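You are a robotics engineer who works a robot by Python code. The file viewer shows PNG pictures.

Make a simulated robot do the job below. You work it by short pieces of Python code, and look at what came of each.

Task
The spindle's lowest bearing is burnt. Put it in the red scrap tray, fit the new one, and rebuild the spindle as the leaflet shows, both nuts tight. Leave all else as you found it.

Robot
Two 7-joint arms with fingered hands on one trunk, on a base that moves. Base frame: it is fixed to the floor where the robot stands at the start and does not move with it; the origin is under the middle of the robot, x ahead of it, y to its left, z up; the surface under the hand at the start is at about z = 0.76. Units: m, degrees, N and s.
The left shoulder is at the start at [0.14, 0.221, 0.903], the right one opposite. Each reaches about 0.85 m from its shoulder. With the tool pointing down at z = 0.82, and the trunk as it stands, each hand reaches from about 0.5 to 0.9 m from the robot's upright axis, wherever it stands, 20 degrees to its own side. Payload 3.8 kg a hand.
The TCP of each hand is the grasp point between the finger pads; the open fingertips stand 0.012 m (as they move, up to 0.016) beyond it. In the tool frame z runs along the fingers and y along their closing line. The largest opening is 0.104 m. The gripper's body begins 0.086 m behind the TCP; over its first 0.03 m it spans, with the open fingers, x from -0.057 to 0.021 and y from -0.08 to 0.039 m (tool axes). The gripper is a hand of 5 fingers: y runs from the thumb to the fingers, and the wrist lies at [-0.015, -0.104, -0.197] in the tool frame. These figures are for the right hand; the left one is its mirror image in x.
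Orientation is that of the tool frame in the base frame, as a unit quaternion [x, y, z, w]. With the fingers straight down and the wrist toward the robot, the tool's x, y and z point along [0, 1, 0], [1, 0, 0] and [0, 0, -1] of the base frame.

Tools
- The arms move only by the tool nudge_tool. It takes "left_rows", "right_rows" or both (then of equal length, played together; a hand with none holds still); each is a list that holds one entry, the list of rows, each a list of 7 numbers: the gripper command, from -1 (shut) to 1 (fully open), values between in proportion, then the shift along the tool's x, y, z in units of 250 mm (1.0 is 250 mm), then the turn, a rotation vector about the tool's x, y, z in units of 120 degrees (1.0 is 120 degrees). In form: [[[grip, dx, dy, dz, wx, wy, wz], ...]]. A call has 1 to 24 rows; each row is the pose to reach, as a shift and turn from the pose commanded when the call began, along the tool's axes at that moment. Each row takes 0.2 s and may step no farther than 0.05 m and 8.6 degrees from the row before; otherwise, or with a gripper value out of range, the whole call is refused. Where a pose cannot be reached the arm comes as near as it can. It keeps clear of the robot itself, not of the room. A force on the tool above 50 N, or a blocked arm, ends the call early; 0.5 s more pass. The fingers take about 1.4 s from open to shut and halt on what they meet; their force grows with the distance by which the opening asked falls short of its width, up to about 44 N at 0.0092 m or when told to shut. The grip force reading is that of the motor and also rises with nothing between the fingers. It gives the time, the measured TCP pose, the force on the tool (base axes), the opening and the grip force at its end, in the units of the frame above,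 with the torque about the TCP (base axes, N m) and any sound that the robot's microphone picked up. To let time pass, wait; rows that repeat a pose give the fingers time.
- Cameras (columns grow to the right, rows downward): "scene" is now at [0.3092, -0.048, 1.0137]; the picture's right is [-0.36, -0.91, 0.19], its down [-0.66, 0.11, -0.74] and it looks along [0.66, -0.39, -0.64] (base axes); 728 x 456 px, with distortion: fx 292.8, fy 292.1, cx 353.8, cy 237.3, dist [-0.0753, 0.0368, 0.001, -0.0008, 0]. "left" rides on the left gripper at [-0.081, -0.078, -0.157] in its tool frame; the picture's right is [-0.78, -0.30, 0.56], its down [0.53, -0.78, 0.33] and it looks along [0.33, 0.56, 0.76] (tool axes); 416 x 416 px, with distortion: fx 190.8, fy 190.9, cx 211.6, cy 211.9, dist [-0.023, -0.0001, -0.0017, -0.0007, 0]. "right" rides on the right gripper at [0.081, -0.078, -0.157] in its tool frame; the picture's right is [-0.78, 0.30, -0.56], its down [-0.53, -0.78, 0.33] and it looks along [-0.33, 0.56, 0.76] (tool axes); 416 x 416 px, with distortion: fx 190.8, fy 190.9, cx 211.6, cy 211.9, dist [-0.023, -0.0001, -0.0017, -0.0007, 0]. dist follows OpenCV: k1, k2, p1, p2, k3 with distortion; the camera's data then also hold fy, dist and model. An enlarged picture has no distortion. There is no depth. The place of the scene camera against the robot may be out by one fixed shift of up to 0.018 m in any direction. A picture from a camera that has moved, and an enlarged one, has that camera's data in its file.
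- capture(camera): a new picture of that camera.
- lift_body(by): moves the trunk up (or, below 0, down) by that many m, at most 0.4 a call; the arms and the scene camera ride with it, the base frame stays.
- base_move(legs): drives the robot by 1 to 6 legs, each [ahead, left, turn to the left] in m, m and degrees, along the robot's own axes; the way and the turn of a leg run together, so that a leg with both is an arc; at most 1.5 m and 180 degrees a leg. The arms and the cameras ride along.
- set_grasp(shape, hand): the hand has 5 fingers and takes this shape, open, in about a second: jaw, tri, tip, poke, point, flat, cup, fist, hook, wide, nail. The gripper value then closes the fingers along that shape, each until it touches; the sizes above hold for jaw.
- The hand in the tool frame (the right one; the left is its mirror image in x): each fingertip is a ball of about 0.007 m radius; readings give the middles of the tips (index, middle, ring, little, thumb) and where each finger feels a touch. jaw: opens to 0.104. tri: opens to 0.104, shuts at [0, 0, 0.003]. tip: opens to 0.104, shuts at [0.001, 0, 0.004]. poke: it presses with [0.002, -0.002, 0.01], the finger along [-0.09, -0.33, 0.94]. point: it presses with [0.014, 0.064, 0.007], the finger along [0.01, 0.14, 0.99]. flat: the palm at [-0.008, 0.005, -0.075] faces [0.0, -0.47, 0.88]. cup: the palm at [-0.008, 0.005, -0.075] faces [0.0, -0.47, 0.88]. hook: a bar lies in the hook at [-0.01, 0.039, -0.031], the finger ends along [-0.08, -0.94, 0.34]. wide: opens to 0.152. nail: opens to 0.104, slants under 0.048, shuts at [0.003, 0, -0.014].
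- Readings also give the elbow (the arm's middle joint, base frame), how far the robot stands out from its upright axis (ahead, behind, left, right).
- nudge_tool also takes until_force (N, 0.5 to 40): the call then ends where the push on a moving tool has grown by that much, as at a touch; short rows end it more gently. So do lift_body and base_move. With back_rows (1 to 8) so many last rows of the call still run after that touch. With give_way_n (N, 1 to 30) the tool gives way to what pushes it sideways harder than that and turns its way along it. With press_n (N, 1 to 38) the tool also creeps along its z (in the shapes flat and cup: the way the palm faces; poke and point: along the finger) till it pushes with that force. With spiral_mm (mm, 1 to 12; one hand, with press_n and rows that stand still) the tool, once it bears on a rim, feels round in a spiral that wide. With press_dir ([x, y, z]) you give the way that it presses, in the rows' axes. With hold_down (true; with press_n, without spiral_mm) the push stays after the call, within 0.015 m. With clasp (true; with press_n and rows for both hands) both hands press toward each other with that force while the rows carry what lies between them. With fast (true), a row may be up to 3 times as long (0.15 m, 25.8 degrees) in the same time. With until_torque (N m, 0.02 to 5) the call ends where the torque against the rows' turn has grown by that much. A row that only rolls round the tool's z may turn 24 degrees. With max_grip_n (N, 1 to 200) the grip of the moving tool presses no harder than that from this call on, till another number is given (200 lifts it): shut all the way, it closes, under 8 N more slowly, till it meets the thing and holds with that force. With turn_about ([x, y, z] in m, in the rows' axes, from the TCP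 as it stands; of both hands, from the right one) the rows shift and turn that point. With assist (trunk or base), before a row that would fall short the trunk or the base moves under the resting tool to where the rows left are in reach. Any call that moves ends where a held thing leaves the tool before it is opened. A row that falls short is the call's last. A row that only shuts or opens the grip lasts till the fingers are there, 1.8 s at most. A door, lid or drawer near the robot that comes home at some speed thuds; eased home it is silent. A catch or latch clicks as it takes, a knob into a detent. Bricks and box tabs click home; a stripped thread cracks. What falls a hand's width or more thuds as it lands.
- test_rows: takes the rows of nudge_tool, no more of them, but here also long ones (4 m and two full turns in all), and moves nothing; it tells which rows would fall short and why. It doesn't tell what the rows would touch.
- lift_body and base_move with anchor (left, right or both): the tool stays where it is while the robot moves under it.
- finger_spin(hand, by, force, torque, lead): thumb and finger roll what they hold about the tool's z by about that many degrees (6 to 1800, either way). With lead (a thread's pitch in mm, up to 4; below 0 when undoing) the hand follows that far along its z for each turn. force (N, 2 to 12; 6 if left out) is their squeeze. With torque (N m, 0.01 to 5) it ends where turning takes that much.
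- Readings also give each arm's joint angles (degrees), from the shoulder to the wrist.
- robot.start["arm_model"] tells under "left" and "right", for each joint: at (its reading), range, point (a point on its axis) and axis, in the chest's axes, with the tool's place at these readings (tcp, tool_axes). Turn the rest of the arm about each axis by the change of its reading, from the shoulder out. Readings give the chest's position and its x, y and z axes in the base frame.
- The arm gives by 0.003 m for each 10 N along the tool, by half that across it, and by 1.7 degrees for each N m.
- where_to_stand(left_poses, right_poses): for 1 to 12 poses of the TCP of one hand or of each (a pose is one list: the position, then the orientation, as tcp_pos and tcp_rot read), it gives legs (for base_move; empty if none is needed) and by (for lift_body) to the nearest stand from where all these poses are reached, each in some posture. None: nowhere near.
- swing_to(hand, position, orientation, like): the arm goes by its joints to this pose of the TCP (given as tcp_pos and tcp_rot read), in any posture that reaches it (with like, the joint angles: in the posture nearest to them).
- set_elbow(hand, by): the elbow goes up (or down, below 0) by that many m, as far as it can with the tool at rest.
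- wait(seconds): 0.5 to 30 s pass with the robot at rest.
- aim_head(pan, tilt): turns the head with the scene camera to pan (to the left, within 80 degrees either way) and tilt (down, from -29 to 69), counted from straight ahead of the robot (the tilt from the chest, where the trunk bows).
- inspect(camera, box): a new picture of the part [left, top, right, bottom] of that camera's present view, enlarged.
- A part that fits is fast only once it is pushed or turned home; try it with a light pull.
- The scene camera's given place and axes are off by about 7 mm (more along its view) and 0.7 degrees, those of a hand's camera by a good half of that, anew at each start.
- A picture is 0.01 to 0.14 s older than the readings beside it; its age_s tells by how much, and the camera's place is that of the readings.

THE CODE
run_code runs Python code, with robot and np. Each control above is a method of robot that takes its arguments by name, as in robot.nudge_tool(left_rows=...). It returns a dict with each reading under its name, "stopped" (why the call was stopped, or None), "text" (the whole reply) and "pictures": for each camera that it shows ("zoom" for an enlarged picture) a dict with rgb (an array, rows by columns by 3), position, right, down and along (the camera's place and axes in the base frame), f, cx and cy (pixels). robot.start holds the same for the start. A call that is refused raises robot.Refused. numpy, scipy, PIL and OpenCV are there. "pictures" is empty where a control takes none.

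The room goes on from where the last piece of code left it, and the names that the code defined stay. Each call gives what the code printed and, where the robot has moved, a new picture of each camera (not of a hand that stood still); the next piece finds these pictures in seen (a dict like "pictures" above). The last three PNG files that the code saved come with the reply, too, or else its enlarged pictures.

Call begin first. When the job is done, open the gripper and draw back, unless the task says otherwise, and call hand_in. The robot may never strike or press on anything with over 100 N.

Request:
begin()

```text
The code runs in /workdir/runs/start0.
clock: 0.0
left_tcp_pos: [0.4689, 0.1069, 1.0979]
left_tcp_rot: [0.707, 0.707, 0.0, 0.0]
left_force: [-0.7, -0.2, 0.4]
left_moment: [-0.02, 0.04, 0.0]
left_opening: 0.1036
left_grasp_force: 0.1
left_shape: jaw
left_fingertips: [[-0.0062, 0.058, 0.0029], [0.0109, 0.0587, 0.0042], [0.0276, 0.0604, -0.0001], [0.0434, 0.0568, -0.0191], [-0.0004, -0.0585, 0.0016]]
left_joint angles: [160.1, 35.8, -67.4, 95.3, 97.5, -115.2, 62.0]
left_elbow: [0.3184, 0.3699, 1.0822]
right_tcp_pos: [0.376, -0.34, 1.1533]
right_tcp_rot: [0.707, 0.707, 0.0, -0.001]
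right_force: [-0.3, -0.6, -0.9]
right_moment: [-0.02, -0.04, -0.02]
right_opening: 0.1037
right_grasp_force: 0.0
right_shape: jaw
right_fingertips: [[0.0058, 0.058, 0.003], [-0.0113, 0.0595, 0.0043], [-0.0278, 0.0588, -0.0003], [-0.043, 0.0572, -0.0186], [0.0003, -0.0591, 0.002]]
right_joint angles: [51.3, 129.1, 32.7, 88.6, 128.7, -103.2, 19.3]
right_elbow: [0.0834, -0.4394, 1.0945]
trunk travel left (down, up): [-0.025, 0.431]
robot x, y, heading: [0.0014, 0.0031, -0.1]
stands out: [0.545, 0.322, 0.446, 0.514]
chest position: [0.1049, 0.0006, 0.9228]
chest axes: [[0.8861, 0.0, -0.4634], [0.0, 1.0, 0.0], [0.4634, 0.0, 0.8861]]
head pan, tilt: [-23.8, 15.2]
at 0 s; pictures: scene, right, left
```

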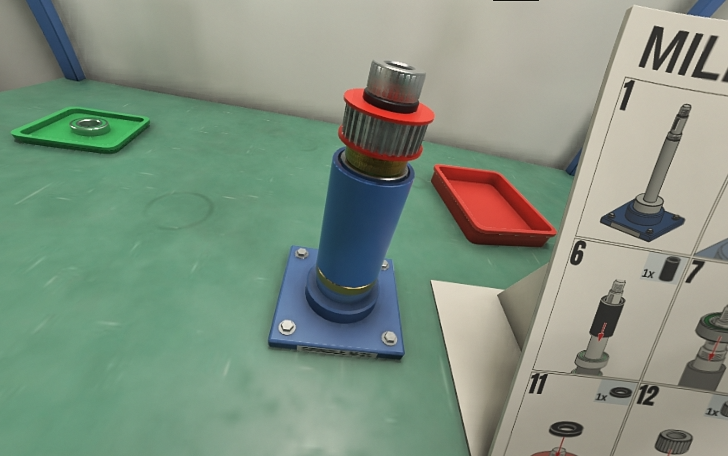

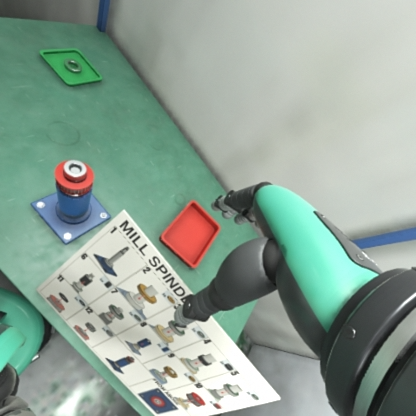

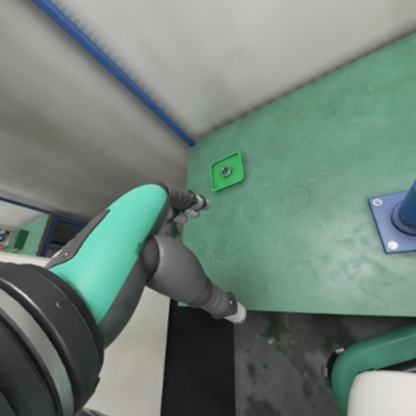

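```python
print(robot.start.keys())
print(robot.start['arm_model'])
r=robot.aim_head(pan=-62,tilt=22)
print(r['text'])
```

```text
dict_keys(['stopped', 'text', 'clock', 'left_tcp_pos', 'left_tcp_rot', 'left_force', 'left_moment', 'left_opening', 'left_grasp_force', 'left_shape', 'left_fingertips', 'left_joint angles', 'left_elbow', 'right_tcp_pos', 'right_tcp_rot', 'right_force', 'right_moment', 'right_opening', 'right_grasp_force', 'right_shape', 'right_fingertips', 'right_joint angles', 'right_elbow', 'trunk travel left (down, up)', 'robot x, y, heading', 'stands out', 'chest position', 'chest axes', 'head pan, tilt', 'pictures', 'arm_model'])
{'left': {'at': [160.11, 35.84, -67.42, 95.25, 97.45, -115.17, 61.98], 'range': [[-66.0, 170.0], [-23.0, 147.0], [-147.0, 147.0], [2.0, 144.0], [-164.0, 164.0], [-115.0, 115.0], [-172.0, 172.0]], 'point': [[0.0396, 0.1521, 0.0001], [0.0396, 0.2211, 0.0001], [0.0637, 0.2724, 0.0669], [0.1148, 0.37, 0.2416], [0.1013, 0.3014, 0.3253], [0.0563, 0.1232, 0.4516], [0.106, 0.1232, 0.4281]], 'axis': [[0.0, -1.0, 0.0], [-0.9404, 0.0, 0.3399], [-0.2756, -0.5856, -0.7623], [0.9448, -0.3113, -0.1024], [0.2018, 0.7989, -0.5666], [-0.3785, -0.4699, -0.7974], [-0.9034, 0.0, 0.4288]], 'slides': [False, False, False, False, False, False, False], 'tcp': [0.2402, 0.1082, 0.3253], 'tool_axes': [[-0.0001, 1.0, 0.0], [0.8861, 0.0001, 0.4634], [0.4634, 0.0, -0.8861]]}, 'right': {'at': [51.26, 129.1, 32.69, 88.62, 128.66, -103.18, 19.32], 'range': [[-66.0, 170.0], [-23.0, 147.0], [-147.0, 147.0], [2.0, 144.0], [-164.0, 164.0], [-115.0, 115.0], [-172.0, 172.0]], 'point': [[0.0396, -0.152, 0.0001], [0.0396, -0.2211, 0.0001], [-0.0035, -0.289, 0.0347], [-0.0982, -0.4376, 0.1425], [-0.0932, -0.427, 0.2509], [-0.0514, -0.3552, 0.4579], [-0.0017, -0.3552, 0.4344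]], 'axis': [[0.0, -1.0, 0.0], [-0.6256, 0.0, -0.7801], [-0.492, -0.776, 0.3946], [-0.8474, 0.5308, -0.0128], [0.1876, 0.3219, 0.928], [0.1416, -0.9438, 0.2988], [0.9036, -0.0001, -0.4284]], 'slides': [False, False, False, False, False, False, False], 'tcp': [0.1327, -0.3402, 0.3316], 'tool_axes': [[0.0001, 1.0, 0.0002], [0.8859, -0.0002, 0.4638], [0.4638, 0.0001, -0.8859]]}}
clock: 1.4
left_tcp_pos: [0.4689, 0.1069, 1.0979]
left_tcp_rot: [0.707, 0.707, 0.0, 0.0]
left_force: [0.6, -0.5, -0.2]
left_moment: [0.01, 0.0, 0.02]
left_opening: 0.1036
left_grasp_force: 0.0
left_shape: jaw
left_fingertips: [[-0.0062, 0.058, 0.0029], [0.0109, 0.0587, 0.0042], [0.0276, 0.0604, -0.0001], [0.0434, 0.0568, -0.0191], [-0.0004, -0.0585, 0.0016]]
left_joint angles: [160.1, 35.8, -67.4, 95.3, 97.4, -115.2, 62.0]
left_elbow: [0.3184, 0.3699, 1.0822]
right_tcp_pos: [0.376, -0.34, 1.1533]
right_tcp_rot: [0.707, 0.707, 0.0, -0.001]
right_force: [0.7, 0.4, 0.1]
right_moment: [-0.02, -0.02, 0.0]
right_opening: 0.1037
right_grasp_force: 0.0
right_shape: jaw
right_fingertips: [[0.0058, 0.058, 0.003], [-0.0113, 0.0595, 0.0043], [-0.0278, 0.0588, -0.0003], [-0.043, 0.0572, -0.0186], [0.0003, -0.0591, 0.002]]
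right_joint angles: [51.3, 129.1, 32.7, 88.6, 128.7, -103.2, 19.3]
right_elbow: [0.0834, -0.4394, 1.0945]
trunk travel left (down, up): [-0.025, 0.431]
robot x, y, heading: [0.0014, 0.0031, -0.1]
stands out: [0.545, 0.322, 0.446, 0.514]
chest position: [0.1049, 0.0006, 0.9228]
chest axes: [[0.8861, 0.0, -0.4634], [0.0, 1.0, 0.0], [0.4634, 0.0, 0.8861]]
head pan, tilt: [-62.0, 21.9]
at 1 s; pictures: scene
```

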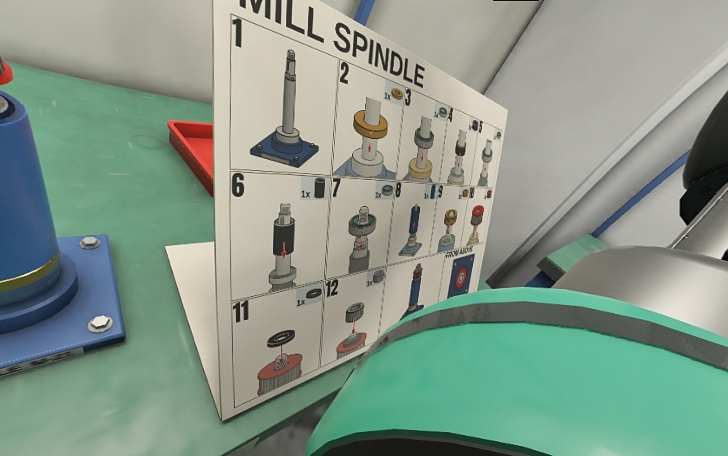

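```python
from PIL import Image
import cv2
def save(p,name,scale=1):
    im=Image.fromarray(np.asarray(p['rgb']).astype(np.uint8))
    if scale!=1: im=im.resize((int(im.width*scale),int(im.height*scale)),Image.LANCZOS)
    im.save(name)
def zoom(cam,box,name=None):
    r=robot.inspect(camera=cam,box=box)
    p=r['pictures']['zoom']
    if name: save(p,name)
    return p
p=zoom('scene',[225,15,415,180],'a.png'); print(p['rgb'].shape,{k:v for k,v in p.items() if k!='rgb'})
p=zoom('scene',[390,70,520,195],'b.png')
p=zoom('scene',[225,165,405,305],'c.png')
```

```text
(453, 728, 3) {'position': array([ 0.2553, -0.1034,  1.0262]), 'right': array([-0.7825, -0.4692,  0.4092]), 'down': array([-0.5852,  0.33  , -0.7407]), 'along': array([ 0.2125, -0.8191, -0.5329]), 'f': 762.0, 'cx': 455.0, 'cy': 603.5, 'age_s': 0.11}
at 1 s; pictures: a.png, b.png, c.png
```

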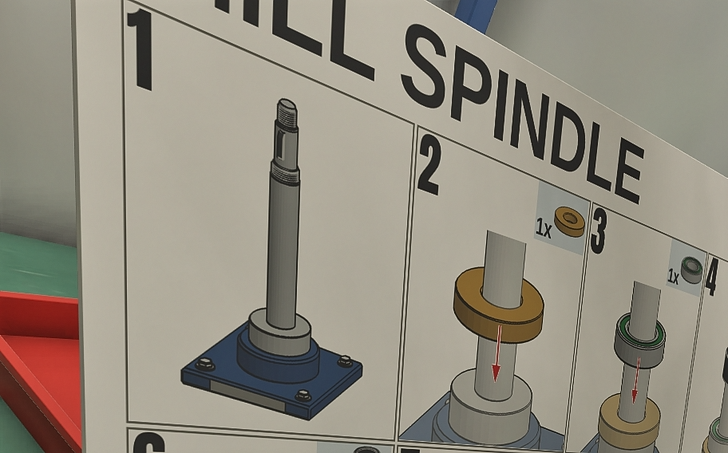

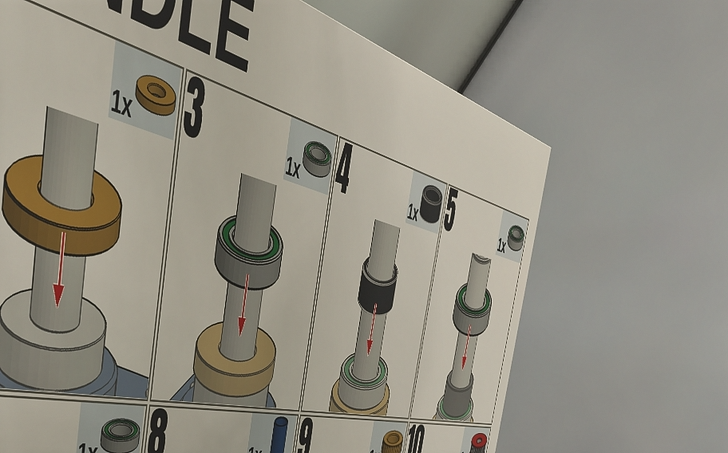

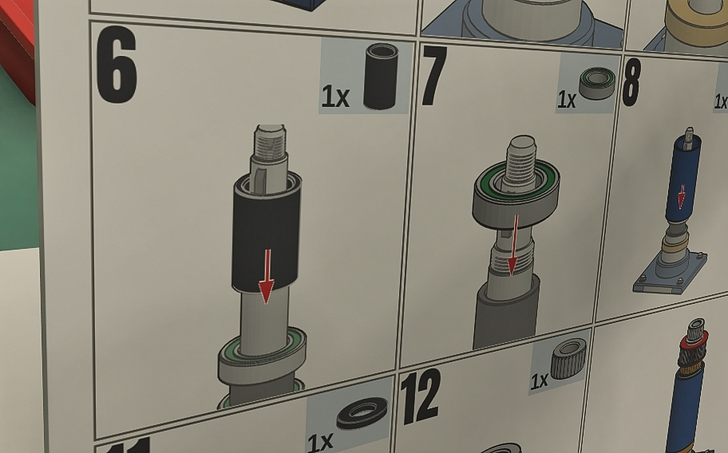

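```python
p=zoom('scene',[385,178,505,262],'a.png')
p=zoom('scene',[225,270,395,410],'b.png')
p=zoom('scene',[385,245,495,320],'c.png')
```

```text
at 1 s; pictures: a.png, b.png, c.png
```

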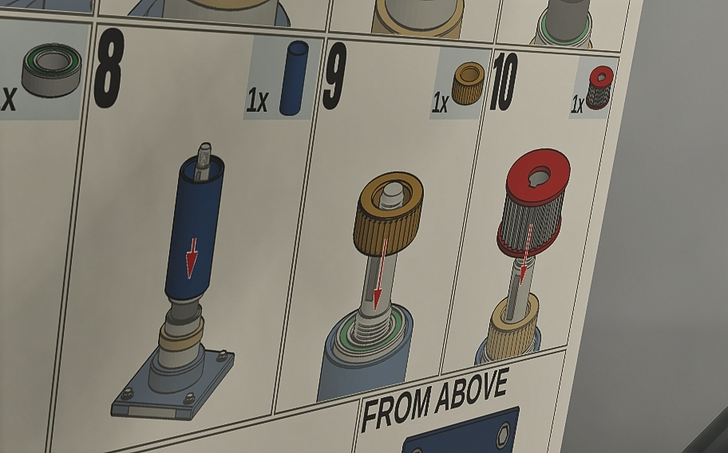

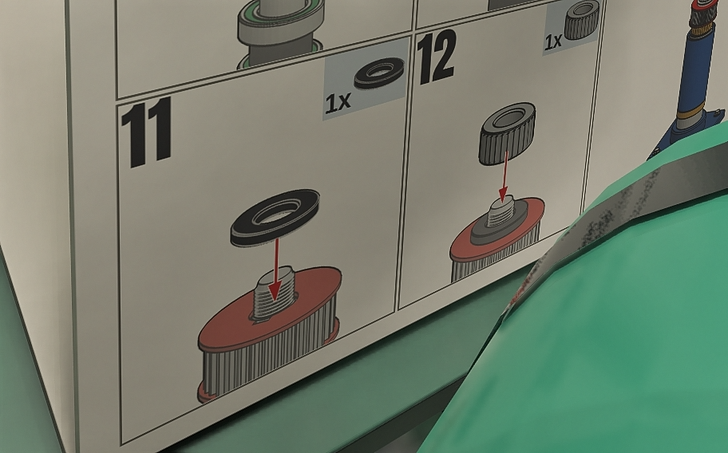

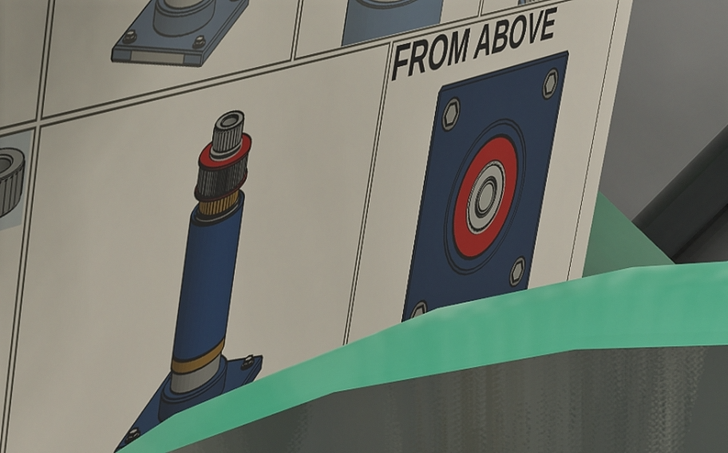

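```python
r=robot.aim_head(pan=-23.8,tilt=15.2)
p=zoom('scene',[320,50,450,190],'a.png'); print({k:v for k,v in p.items() if k!='rgb'}); Pa=p
p=zoom('scene',[255,230,425,370],'b.png'); print({k:v for k,v in p.items() if k!='rgb'}); Pb=p
p=zoom('right',[20,150,120,250],'c.png'); print({k:v for k,v in p.items() if k!='rgb'}); Pc=p
print({k:v for k,v in robot.start['pictures']['scene'].items() if k!='rgb'})
```

```text
{'position': array([ 0.3091, -0.0481,  1.0137]), 'right': array([-0.3589, -0.9143,  0.1877]), 'down': array([-0.66  ,  0.1065, -0.7437]), 'along': array([ 0.66  , -0.3908, -0.6417]), 'f': 905.5, 'cx': 263.5, 'cy': 600.4, 'age_s': 0.115}
{'position': array([ 0.3091, -0.0481,  1.0137]), 'right': array([-0.3589, -0.9143,  0.1877]), 'down': array([-0.66  ,  0.1065, -0.7437]), 'along': array([ 0.66  , -0.3908, -0.6417]), 'f': 928.2, 'cx': 408.5, 'cy': 23.4, 'age_s': 0.115}
{'position': array([ 0.2976, -0.2595,  1.311 ]), 'right': array([ 0.2965, -0.7755,  0.5575]), 'down': array([-0.7762, -0.5357, -0.3324]), 'along': array([ 0.5564, -0.3342, -0.7607]), 'f': 761.2, 'cx': 782.9, 'cy': 254.9, 'age_s': 0.116}
{'position': array([ 0.3092, -0.048 ,  1.0137]), 'right': array([-0.358 , -0.9148,  0.1872]), 'down': array([-0.6599,  0.1061, -0.7438]), 'along': array([ 0.6606, -0.3898, -0.6416]), 'f': 292.8, 'cx': 353.8, 'cy': 237.3, 'fy': 292.1, 'dist': array([-0.0753,  0.0368,  0.001 , -0.0008,  0.    ]), 'model': 'radial', 'age_s': 0.105}
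at 3 s; pictures: scene, a.png, b.png, c.png
```

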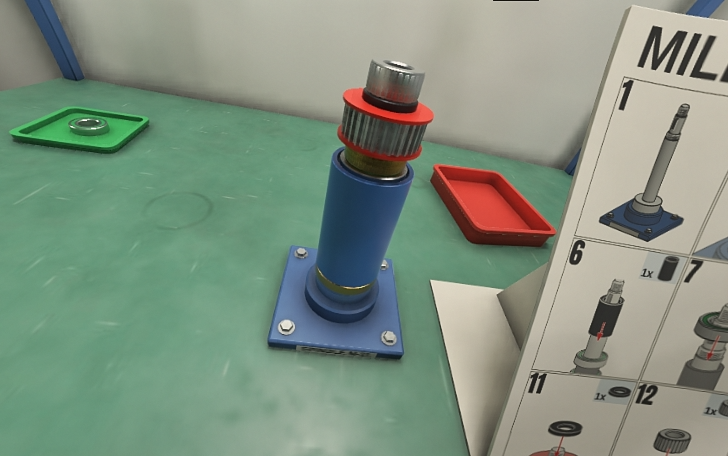

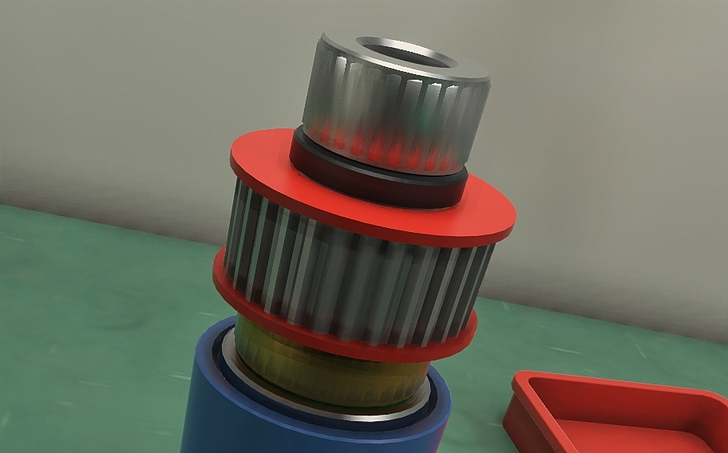

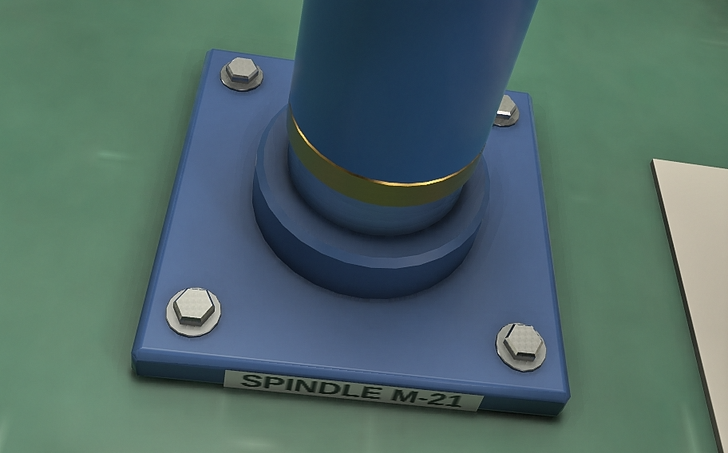

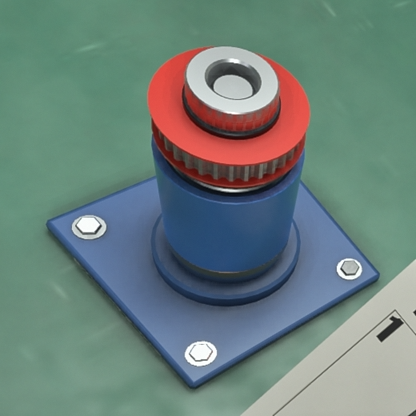

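```python
from scipy.spatial.transform import Rotation as Rot
from scipy.optimize import least_squares
np.set_printoptions(precision=4,suppress=True,linewidth=150)
def ray(p,u,v):
    f=p['f']; fy=p.get('fy',f)
    if p.get('dist') is not None:
        K=np.array([[f,0,p['cx']],[0,fy,p['cy']],[0,0,1.]])
        x,y=cv2.undistortPoints(np.array([[[u,v]]],float),K,np.array(p['dist'],float))[0,0]
    else:
        x=(u-p['cx'])/f; y=(v-p['cy'])/fy
    d=x*np.array(p['right'])+y*np.array(p['down'])+np.array(p['along'])
    return np.array(p['position'],float),d/np.linalg.norm(d)
def proj(p,X):
    X=np.atleast_2d(np.array(X,float))-np.array(p['position'])
    c=np.stack([X@np.array(p['right']),X@np.array(p['down']),X@np.array(p['along'])],1)
    f=p['f']; fy=p.get('fy',f)
    x=c[:,0]/c[:,2]; y=c[:,1]/c[:,2]
    if p.get('dist') is not None:
        k1,k2,p1,p2,k3=p['dist']; r2=x*x+y*y
        s=1+k1*r2+k2*r2*r2+k3*r2**3
        x,y=x*s+2*p1*x*y+p2*(r2+2*x*x), y*s+p1*(r2+2*y*y)+2*p2*x*y
    return np.stack([f*x+p['cx'],fy*y+p['cy']],1)
def tri(*obs):
    A=np.zeros((3,3));b=np.zeros(3);rs=[]
    for p,u,v in obs:
        o,d=ray(p,u,v); M=np.eye(3)-np.outer(d,d); A+=M; b+=M@o; rs.append((o,M))
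    X=np.linalg.solve(A,b)
    return X,[round(float(np.linalg.norm(M@(X-o))),4) for o,M in rs]
def onz(p,u,v,z):
    o,d=ray(p,u,v); return o+d*(z-o[2])/d[2]
print('top',tri((Pa,405,53),(Pc,232,79)))
print('boltFL',tri((Pb,193,303),(Pc,89,225)))
print('boltFR',tri((Pb,523,340),(Pc,200,352)))
print('boltBR',tri((Pb,502,104),(Pc,349,267)))
print('boltBL',onz(Pb,241,67,0.78))
S=robot.start['pictures']['scene'];Rr=robot.start['pictures']['right'];L=robot.start['pictures']['left']
print('bearing',tri((S,90,124),(Rr,73,65),(L,226,171)))
print('red',tri((S,492,208),(Rr,191,235)))
for uv in [(125,210),(37,290),(280,402)]: print(onz(Rr,*uv,0.76))
```

```text
top (array([ 0.4603, -0.1468,  0.9845]), [0.0084, 0.0084])
boltFL (array([ 0.4373, -0.0891,  0.7857]), [0.0086, 0.0086])
boltFR (array([ 0.4045, -0.1741,  0.782 ]), [0.0082, 0.0082])
boltBR (array([ 0.487 , -0.2069,  0.7866]), [0.0086, 0.0086])
boltBL [ 0.5373 -0.1207  0.78  ]
bearing (array([0.8345, 0.125 , 0.7936]), [0.006, 0.0078, 0.005])
red (array([ 0.567 , -0.4495,  0.7861]), [0.007, 0.007])
[ 0.5312 -0.2463  0.76  ]
[ 0.2789 -0.1948  0.76  ]
[ 0.2155 -0.9812  0.76  ]
at 3 s; pictures: none, as the robot has not moved
```

```python
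r=robot.lift_body(by=0.2)
print(r['text'])
r=robot.aim_head(pan=-10,tilt=35)
```

```text
clock: 5.9
left_tcp_pos: [0.4692, 0.1086, 1.2955]
left_tcp_rot: [0.707, 0.707, 0.001, -0.002]
left_force: [0.3, 0.4, 0.1]
left_moment: [-0.04, 0.01, 0.02]
left_opening: 0.1036
left_grasp_force: 0.1
left_shape: jaw
left_fingertips: [[-0.0062, 0.058, 0.0029], [0.0109, 0.0587, 0.0042], [0.0276, 0.0604, -0.0001], [0.0434, 0.0568, -0.0191], [-0.0004, -0.0585, 0.0016]]
left_joint angles: [122.3, 30.7, -58.0, 90.7, 77.9, -115.1, 54.0]
left_elbow: [0.2864, 0.3507, 1.2708]
right_tcp_pos: [0.3782, -0.3406, 1.3513]
right_tcp_rot: [0.706, 0.708, 0.001, -0.001]
right_force: [0.2, 0.4, -0.6]
right_moment: [-0.01, 0.0, -0.01]
right_opening: 0.1037
right_grasp_force: 0.0
right_shape: jaw
right_fingertips: [[0.0058, 0.058, 0.003], [-0.0113, 0.0595, 0.0043], [-0.0278, 0.0588, -0.0003], [-0.043, 0.0572, -0.0186], [0.0003, -0.0591, 0.002]]
right_joint angles: [19.6, 127.1, 33.9, 90.4, 123.1, -92.2, 20.0]
right_elbow: [0.0377, -0.4445, 1.3366]
trunk travel left (down, up): [-0.225, 0.231]
robot x, y, heading: [0.0015, 0.0031, -0.1]
stands out: [0.546, 0.322, 0.427, 0.52]
chest position: [0.0125, -0.0004, 1.1514]
chest axes: [[0.9897, 0.0, -0.1429], [0.0, 1.0, 0.0], [0.1429, 0.0, 0.9897]]
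head pan, tilt: [-23.9, 15.2]
at 7 s; pictures: scene, right, left
```

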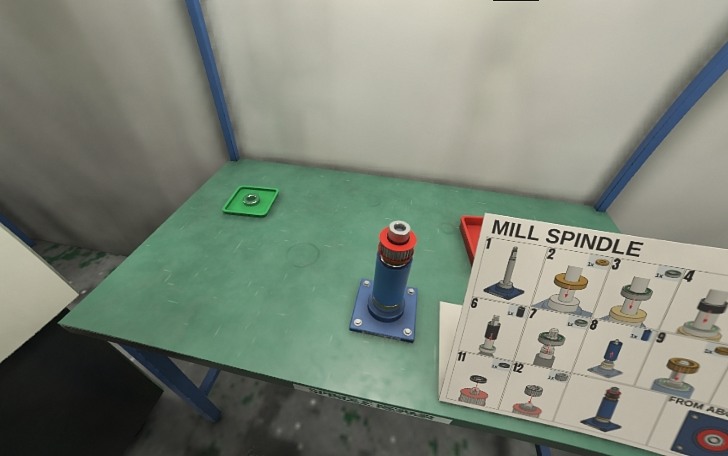

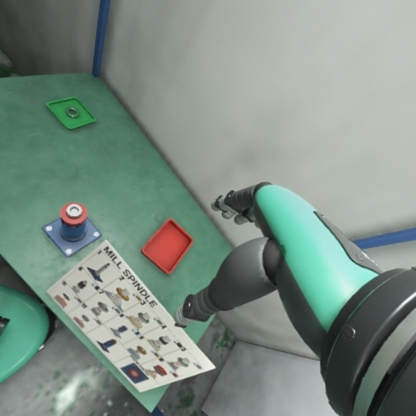

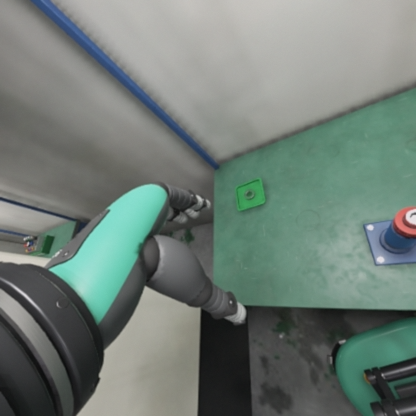

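```python
S1=seen['scene'];R1=seen['right'];L1=seen['left']
p=zoom('scene',[215,175,290,225],'a.png'); G1=p
r=robot.aim_head(pan=-52,tilt=38)
S2=robot.capture(camera='scene')['pictures']['scene']
```

```text
at 9 s; pictures: scene, a.png
```

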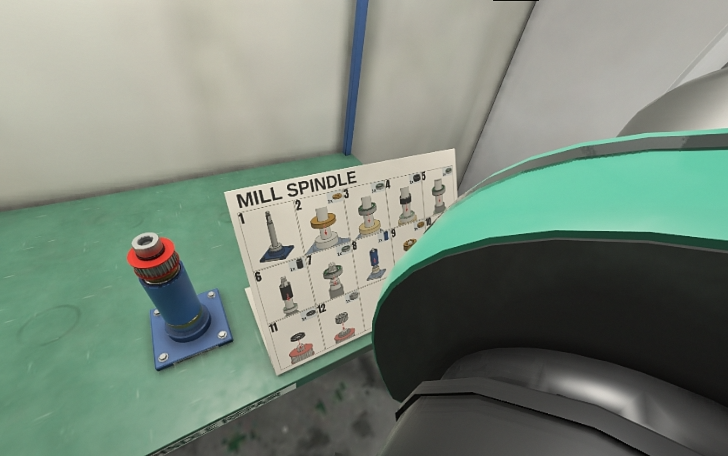

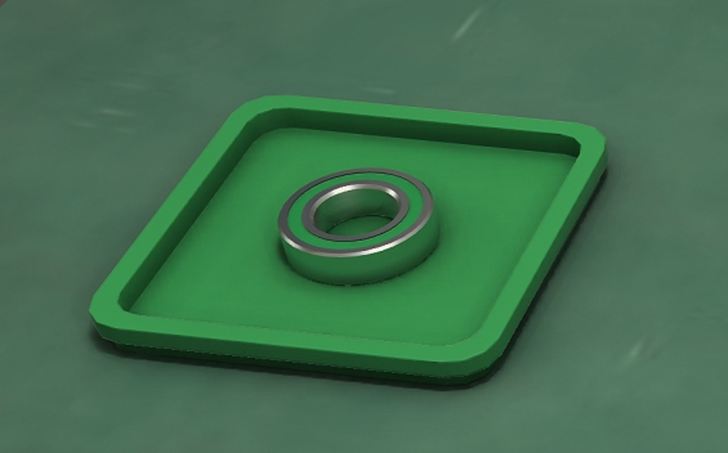

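```python
print('leaf TL',tri((Rr,125,210),(R1,106,240)))
print('leaf TR',tri((Rr,280,402),(R1,215,368)))
print('leaf BL',tri((Rr,37,290),(R1,46,291)))
print('leaf TL s',tri((S1,485,213),(S,633,6)))
print('top',tri((Pc,232,79),(R1,74,210)))
for uv in [(60,323),(232,160),(600,208),(450,422),(440,302),(440,401)]: print(uv,onz(S1,*uv,0.76))
for sh in ['tip','nail','tri','jaw']:
    r=robot.set_grasp(shape=sh,hand='left'); print(sh,r['left_fingertips'],r['left_opening'])
    for g in [0,-0.3]:
        r=robot.nudge_tool(left_rows=[[[g,0,0,0,0,0,0]]]); print('  ',g,r['left_fingertips'],r['left_opening'])
```

```text
leaf TL (array([ 0.4206, -0.2515,  1.0208]), [0.001, 0.001])
leaf TR (array([ 0.2576, -0.632 ,  1.0269]), [0.0023, 0.0023])
leaf BL (array([ 0.2766, -0.1802,  0.6426]), [0.0019, 0.0019])
leaf TL s (array([ 0.4315, -0.2465,  1.0353]), [0.0, 0.0])
top (array([ 0.4634, -0.1477,  0.9649]), [0.0002, 0.0002])
(60, 323) [0.5434 0.4785 0.76  ]
(232, 160) [1.1583 0.2339 0.76  ]
(600, 208) [ 0.7198 -0.8979  0.76  ]
(450, 422) [ 0.2634 -0.2002  0.76  ]
(440, 302) [ 0.478  -0.2683  0.76  ]
(440, 401) [ 0.2951 -0.1961  0.76  ]
tip [[-0.0011, 0.0588, 0.0028], [0.0091, -0.0031, -0.0426], [0.0249, -0.0082, -0.0497], [0.0369, -0.0082, -0.056], [-0.0004, -0.0585, 0.0016]] 0.1032
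   0 [[-0.0009, 0.0332, 0.0035], [0.0095, -0.0037, -0.0468], [0.0254, -0.0072, -0.055], [0.0363, -0.0084, -0.0621], [-0.0002, -0.0339, 0.003]] 0.0506
   -0.3 [[-0.0014, 0.022, 0.003], [0.0095, -0.0038, -0.0476], [0.0248, -0.0073, -0.0567], [0.0369, -0.0088, -0.062], [0.0001, -0.0225, 0.0016]] 0.0336
nail [[0.0, 0.0577, 0.002], [0.0089, -0.0035, -0.0472], [0.0251, -0.0067, -0.0551], [0.0369, -0.0088, -0.062], [0.0002, -0.0584, 0.0024]] 0.1028
   0 [[-0.0014, 0.0312, -0.0109], [0.0086, -0.0036, -0.0478], [0.0253, -0.0071, -0.0562], [0.0369, -0.0088, -0.062], [0.0004, -0.0326, -0.0122]] 0.0521
   -0.3 [[-0.0016, 0.0252, -0.014], [0.0084, -0.0044, -0.0468], [0.0253, -0.0071, -0.0562], [0.0356, -0.0084, -0.0625], [-0.0005, -0.0266, -0.0151]] 0.0364
tri [[-0.0083, 0.0579, 0.0038], [0.0098, 0.0538, 0.0035], [0.0253, -0.0071, -0.0562], [0.0356, -0.0084, -0.0625], [-0.0014, -0.0593, 0.0021]] 0.094
   0 [[-0.0084, 0.0327, 0.0043], [0.0089, 0.033, 0.0039], [0.0248, -0.0069, -0.0555], [0.0356, -0.0084, -0.0625], [0.0, -0.034, 0.003]] 0.0512
   -0.3 [[-0.009, 0.0234, 0.0046], [0.0094, 0.0255, 0.0038], [0.0248, -0.0069, -0.0555], [0.0356, -0.0084, -0.0625], [0.0, -0.0244, 0.003]] 0.0352
jaw [[-0.0057, 0.0584, 0.0032], [0.0108, 0.0578, 0.004], [0.0277, 0.052, 0.002], [0.0418, 0.0475, -0.0135], [0.0, -0.0581, 0.0024]] 0.0964
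   0 [[-0.006, 0.0336, 0.0039], [0.011, 0.0326, 0.0035], [0.0264, 0.0336, 0.0004], [0.0437, 0.0355, -0.0123], [-0.0006, -0.0335, 0.0028]] 0.0511
   -0.3 [[-0.0061, 0.0251, 0.0044], [0.0104, 0.0247, 0.0045], [0.027, 0.0255, 0.0001], [0.043, 0.0286, -0.0128], [-0.0004, -0.0268, 0.0022]] 0.0353
at 24 s; pictures: scene, left
```

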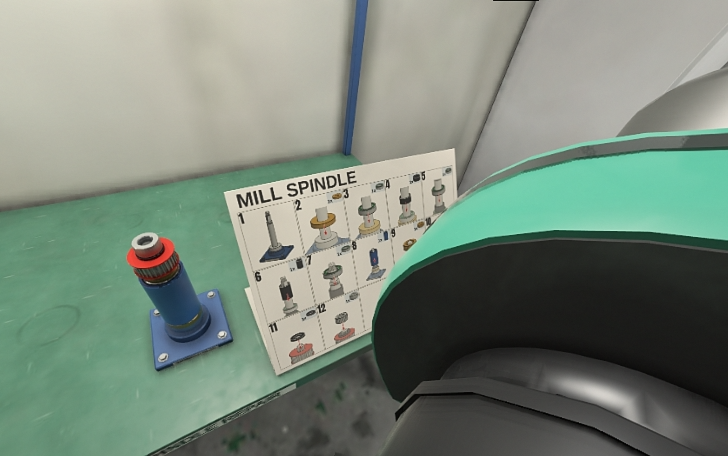

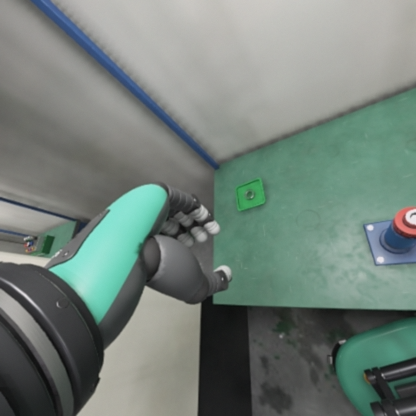

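```python
AM=robot.start['arm_model']
def fk(hand,q):
    m=AM[hand]; R=np.eye(3); t=np.zeros(3); pts=[]
    for i in range(7):
        a=np.array(m['axis'][i]); p=np.array(m['point'][i])
        pts.append(R@p+t)
        Ri=Rot.from_rotvec(a/np.linalg.norm(a)*np.radians(q[i]-m['at'][i])).as_matrix()
        t=R@(p-Ri@p)+t; R=R@Ri
    return R@np.array(m['tcp'])+t, R@np.array(m['tool_axes']).T, np.array(pts)
def chest(r): return np.array(r['chest position']),np.array(r['chest axes']).T
r=robot.wait(seconds=0.5)
cp,cR=chest(r)
p,R,pts=fk('left',r['left_joint angles']); print(cp+cR@p,r['left_tcp_pos']); print(cp+pts@cR.T)
def ori(yaw,tilt):
    # fingers down, closing line heading yaw, tilted about closing line (left hand: body to the left)
    R0=np.array([[0,1,0],[1,0,0],[0,0,-1.]]).T
    return Rot.from_euler('z',yaw,degrees=True).as_matrix()@R0@Rot.from_euler('y',-tilt,degrees=True).as_matrix()
print(ori(0,30))
def ik(hand,P,R,cp,cR,q0,w=0.0003):
    lo,hi=np.array(AM[hand]['range']).T
    Pc=cR.T@(np.array(P)-cp); Rc=cR.T@R; mid=(lo+hi)/2
    def f(q):
        p,Rq,_=fk(hand,q)
        return np.r_[p-Pc,0.2*Rot.from_matrix(Rq@Rc.T).as_rotvec(),w*((q-mid)/(hi-lo)*2)**3*10]
    s=least_squares(f,np.clip(q0,lo+1,hi-1),bounds=(lo,hi),x_scale=30)
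    return s.x,np.linalg.norm(f(s.x)[:6])
q0=np.array(r['left_joint angles'])
for head in [0,-20]:
  Rz=Rot.from_euler('z',head,degrees=True).as_matrix()
  for P,yaw,tilt in [((0.463,-0.147,0.96),-20,0),((0.463,-0.147,0.96),-40,0),((0.463,-0.147,0.81),-20,35),((0.463,-0.147,1.1),-20,35),((0.55,0.1,0.77),-20,35),((0.55,0.1,0.77),-20,0),((0.65,0.2,0.77),-20,35),((0.83,0.125,0.78),-20,30),((0.567,-0.45,0.78),-40,35)]:
    q,e=ik('left',P,ori(yaw,tilt),Rz@cp,Rz@cR,q0)
    print(head,P,yaw,tilt,q.round(0),round(e,4),(Rz@cp+Rz@cR@fk('left',q)[2][3]).round(2))
```

```text
[0.467  0.1081 1.2976] [0.4676, 0.1074, 1.2987]
[[0.0499 0.1524 1.1454]
 [0.0499 0.2214 1.1454]
 [0.1186 0.266  1.1764]
 [0.2842 0.3485 1.2683]
 [0.325  0.2863 1.348 ]
 [0.3622 0.1225 1.4946]
 [0.3954 0.1226 1.4509]]
[[ 0.     1.     0.   ]
 [ 0.866  0.    -0.5  ]
 [-0.5    0.    -0.866]]
0 (0.463, -0.147, 0.96) -20 0 [103.   8. -92.  98.  59. -76.  76.] 0.0 [0.34 0.23 1.17]
0 (0.463, -0.147, 0.96) -40 0 [ 96.  13. -86.  99.  61. -68.  51.] 0.0 [0.34 0.26 1.14]
0 (0.463, -0.147, 0.81) -20 35 [ 51.  20. -68.  97.  39. -48.  60.] 0.0 [0.25 0.3  0.95]
0 (0.463, -0.147, 1.1) -20 35 [ 98.  23. -73. 104.  74. -62.  75.] 0.0 [0.33 0.31 1.16]
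0 (0.55, 0.1, 0.77) -20 35 [ 38.  37. -39.  85.  76. -49.   7.] 0.0 [0.19 0.38 0.94]
0 (0.55, 0.1, 0.77) -20 0 [ 54.  40. -64.  99.  36. -58.  37.] 0.0 [0.23 0.39 0.99]
0 (0.65, 0.2, 0.77) -20 35 [ 57.  24. -29.  40.  84. -62. -25.] 0.0 [0.27 0.33 0.99]
0 (0.83, 0.125, 0.78) -20 30 [ 76.   5. -36.  11.  78. -37. -27.] 0.0934 [0.33 0.23 1.06]
0 (0.567, -0.45, 0.78) -40 35 [ 71. -23. -90.  35.  76. -17.  32.] 0.1249 [0.28 0.08 1.03]
-20 (0.463, -0.147, 0.96) -20 0 [106.  33. -96. 116.  58. -82.  86.] 0.0 [0.41 0.23 1.18]
-20 (0.463, -0.147, 0.96) -40 0 [ 96.  39. -86. 117.  58. -74.  62.] 0.0 [0.41 0.26 1.14]
-20 (0.463, -0.147, 0.81) -20 35 [ 31.  40. -47. 115.  30. -51.  68.] 0.0 [0.29 0.31 0.93]
-20 (0.463, -0.147, 1.1) -20 35 [ 97.  51. -70. 121.  72. -66.  85.] 0.0 [0.39 0.32 1.15]
-20 (0.55, 0.1, 0.77) -20 35 [ -0.  49.  -2. 102.  77. -46.  10.] 0.0 [0.2  0.4  0.95]
-20 (0.55, 0.1, 0.77) -20 0 [ 34.  70. -50. 116.  34. -53.  54.] 0.0 [0.28 0.42 1.04]
-20 (0.65, 0.2, 0.77) -20 35 [ 22.  45.   0.  68.  87. -62. -15.] 0.0 [0.27 0.36 0.95]
-20 (0.83, 0.125, 0.78) -20 30 [ 72.  26. -12.  11.  68. -49. -32.] 0.0425 [0.4  0.22 1.05]
-20 (0.567, -0.45, 0.78) -40 35 [ 73. -22. -65.  11.  83. -25.   6.] 0.0523 [ 0.31 -0.02  1.05]
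at 25 s; pictures: scene
```

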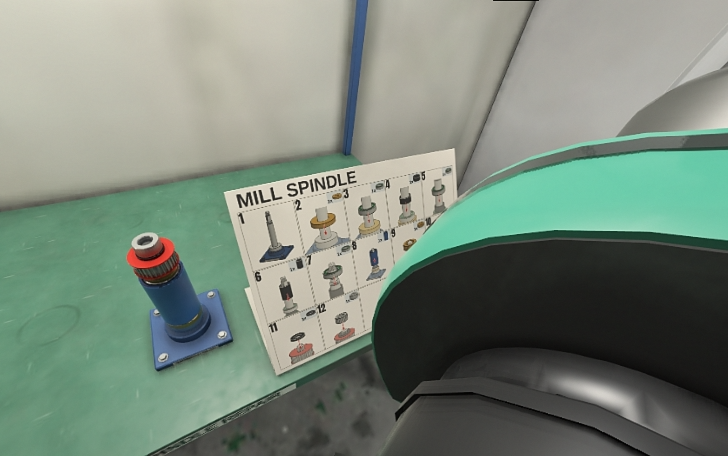

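```python
r=robot.base_move(legs=[[0,0,-12]]); print(r['stopped'],r['robot x, y, heading'])
r=robot.lift_body(by=-0.06); print(r['stopped'],r['chest position'],r['chest axes'])
ST={'r':r,'grip':{'left':-0.3,'right':1.0}}
def upd(r):
    if 'left_tcp_pos' in r: ST['r']=r
    return r
def pose(hand='left'):
    r=ST['r']; return np.array(r[hand+'_tcp_pos']),Rot.from_quat(r[hand+'_tcp_rot']).as_matrix()
def g_of(w): return float(np.clip(w/0.104*2-1,-1,1))
def brief(hand='left',tag=''):
    r=ST['r']; p,R=pose(hand)
    print(tag,'t',r['clock'],'pos',p,'F',r[hand+'_force'],'M',r[hand+'_moment'],'open',r[hand+'_opening'],'gf',r[hand+'_grasp_force'],'STOP '+str(r['stopped']) if r['stopped'] else '')
def mkrows(p0,R0,p1,R1,g,step,astep):
    d=R0.T@(np.array(p1)-p0); w=Rot.from_matrix(R0.T@R1).as_rotvec()
    n=max(1,int(np.ceil(np.linalg.norm(d)/step-1e-9)),int(np.ceil(np.degrees(np.linalg.norm(w))/astep)))
    return n,d,w
def move(p1,R1=None,hand='left',g=None,step=0.03,astep=7,fix=True,**kw):
    if g is not None: ST['grip'][hand]=g
    g=ST['grip'][hand]
    if R1 is None: R1=pose(hand)[1]
    for it in range(12):
        p0,R0=pose(hand)
        n,d,w=mkrows(p0,R0,p1,R1,g,step,astep)
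        rows=[[g,*(d*k/n/0.25),*(np.degrees(w)*k/n/120)] for k in range(1,min(n,24)+1)]
        r=upd(robot.nudge_tool(**{hand+'_rows':[[[float(x) for x in row] for row in rows]]},**kw))
        if r['stopped']:
            print('stopped:',r['stopped']); return r
        if n<=24: break
    p0,R0=pose(hand); e=np.linalg.norm(p0-p1)
    if e>0.004: print('!! off by',p0-np.array(p1)); 
    return r
def grip(g,hand='left',**kw):
    ST['grip'][hand]=g
    return upd(robot.nudge_tool(**{hand+'_rows':[[[g,0,0,0,0,0,0]]]},**kw))
upd(robot.set_grasp(shape='tip',hand='left')); ST['grip']['left']=1
AX=np.array([0.463,-0.147])
r=move([0.46,-0.05,1.12],ori(-20,0)); print(r['text'])
r=upd(robot.aim_head(pan=-8,tilt=25))
```

```text
None [0.0005, -0.0028, -11.8]
None [0.0331, -0.0071, 1.0864] [[0.954, -0.2016, -0.2217], [0.2068, 0.9784, 0.0], [0.2169, -0.0459, 0.9751]]
clock: 30.0
left_tcp_pos: [0.4583, -0.0493, 1.1189]
left_tcp_rot: [0.819, 0.573, -0.002, -0.001]
left_force: [0.6, 0.0, -0.6]
left_moment: [0.02, 0.0, -0.02]
left_opening: 0.0916
left_grasp_force: 0.1
left_shape: tip
left_fingertips: [[-0.0001, 0.0596, 0.0016], [0.0089, -0.0036, -0.0471], [0.0247, -0.0062, -0.0552], [0.0362, -0.0078, -0.0612], [-0.0005, -0.0593, 0.0006]]
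left_joint angles: [127.2, 37.1, -73.7, 111.8, 85.8, -97.2, 66.5]
left_elbow: [0.3678, 0.303, 1.1934]
right_tcp_pos: [0.2977, -0.4117, 1.2934]
right_tcp_rot: [0.777, 0.63, 0.002, 0.001]
right_force: [-0.2, -0.8, -0.1]
right_moment: [0.03, 0.06, -0.03]
right_opening: 0.1037
right_grasp_force: 0.1
right_shape: jaw
right_fingertips: [[0.0058, 0.058, 0.003], [-0.0113, 0.0595, 0.0043], [-0.0278, 0.0588, -0.0003], [-0.043, 0.0572, -0.0186], [0.0003, -0.0591, 0.002]]
right_joint angles: [25.5, 124.3, 37.5, 91.7, 121.4, -96.6, 21.8]
right_elbow: [-0.0369, -0.4539, 1.2636]
left joints allow a turn about the tool's z of: [150.0, -120.0]
trunk travel left (down, up): [-0.164, 0.292]
robot x, y, heading: [0.0005, -0.0029, -11.7]
stands out: [0.526, 0.343, 0.442, 0.528]
chest position: [0.0325, -0.0066, 1.0891]
chest axes: [[0.9545, -0.2017, -0.2197], [0.2068, 0.9784, 0.0001], [0.215, -0.0455, 0.9756]]
head pan, tilt: [-52.0, 38.0]
at 32 s; pictures: scene, right, left
```

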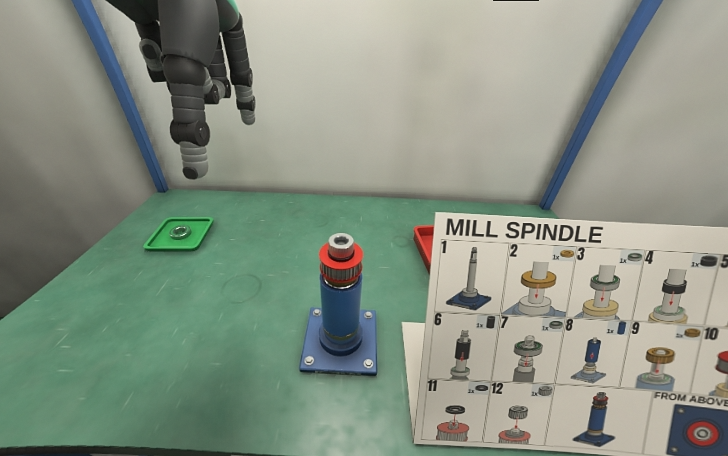

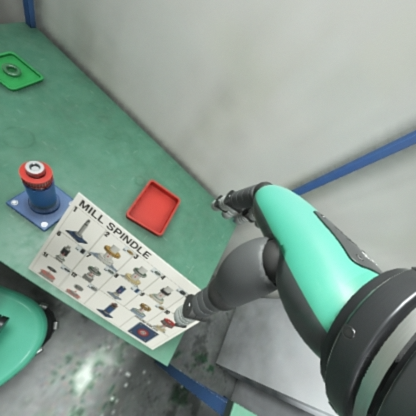

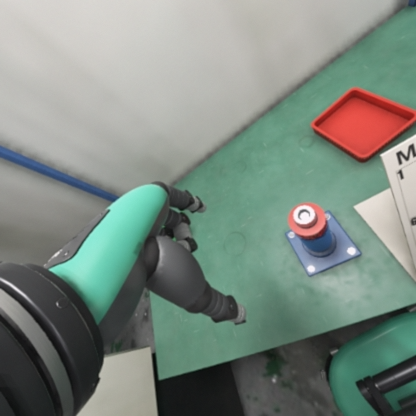

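```python
def cap(cam): return robot.capture(camera=cam)['pictures'][cam]
SZ={'scene':(728,456),'left':(416,416),'right':(416,416)}
def zat(cam,X,half,name=None,full=None):
    if full is None: full=cap(cam)
    u,v=proj(full,X)[0]; W,H=SZ[cam]; hw=half*W/H
    u=np.clip(u,hw,W-hw); v=np.clip(v,half,H-half)
    p=zoom(cam,[int(round(u-hw)),int(round(v-half)),int(round(u+hw)),int(round(v+half))],name); p['cam']=cam
    return p
def mont(ps,name,cols=3,scale=1):
    ims=[np.asarray(p['rgb'] if isinstance(p,dict) else p) for p in ps]
    h=max(i.shape[0] for i in ims); w=max(i.shape[1] for i in ims); rows=(len(ims)+cols-1)//cols
    M=np.zeros((h*rows,w*cols,3),np.uint8)
    for k,i in enumerate(ims): M[(k//cols)*h:(k//cols)*h+i.shape[0],(k%cols)*w:(k%cols)*w+i.shape[1]]=i
    save({'rgb':M},name,scale)
V=[]
for P,yaw,tilt in [([0.46,-0.05,1.12],-20,0),([0.47,-0.13,1.06],-20,0),([0.52,-0.13,1.06],-65,0),([0.45,-0.10,1.06],15,0),([0.50,-0.03,0.93],-20,35),([0.56,-0.06,0.93],-50,40)]:
    move(P,ori(yaw,tilt)); upd(robot.wait(seconds=0.5))
    f=cap('left'); uv=proj(f,[[0.465,-0.147,0.77],[0.465,-0.147,0.97]])
    p=zat('left',[0.465,-0.147,0.86],max(50,np.abs(uv[0]-uv[1]).max()/2+42),full=f); V.append(p); brief()
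mont(V,'a.png')
Vs=zat('scene',[0.465,-0.147,0.88],90,'b.png'); Vr=zat('right',[0.465,-0.147,0.86],45,'c.png')
```

```text
t 35.4 pos [ 0.4605 -0.0489  1.1205] F [-0.4, -0.9, -0.5] M [0.0, 0.02, -0.01] open 0.0916 gf 0.0 
 t 38.8 pos [ 0.4703 -0.131   1.0599] F [0.1, 0.2, -0.2] M [-0.02, -0.03, -0.01] open 0.0916 gf 0.1 
 t 42.5 pos [ 0.5207 -0.1312  1.0603] F [0.3, 0.4, 0.3] M [0.02, 0.01, -0.02] open 0.0916 gf 0.0 
 t 47.2 pos [ 0.4521 -0.0992  1.0594] F [0.1, -0.3, 0.2] M [0.02, -0.02, 0.03] open 0.0916 gf 0.0 
 t 51.1 pos [ 0.4978 -0.0301  0.9285] F [0.4, -0.4, 0.2] M [0.01, 0.01, -0.02] open 0.0916 gf 0.1 
 t 54.7 pos [ 0.5599 -0.0585  0.9326] F [-0.2, -0.1, -0.7] M [0.02, -0.02, -0.01] open 0.0916 gf 0.1
at 58 s; pictures: scene, left, a.png, b.png, c.png
```

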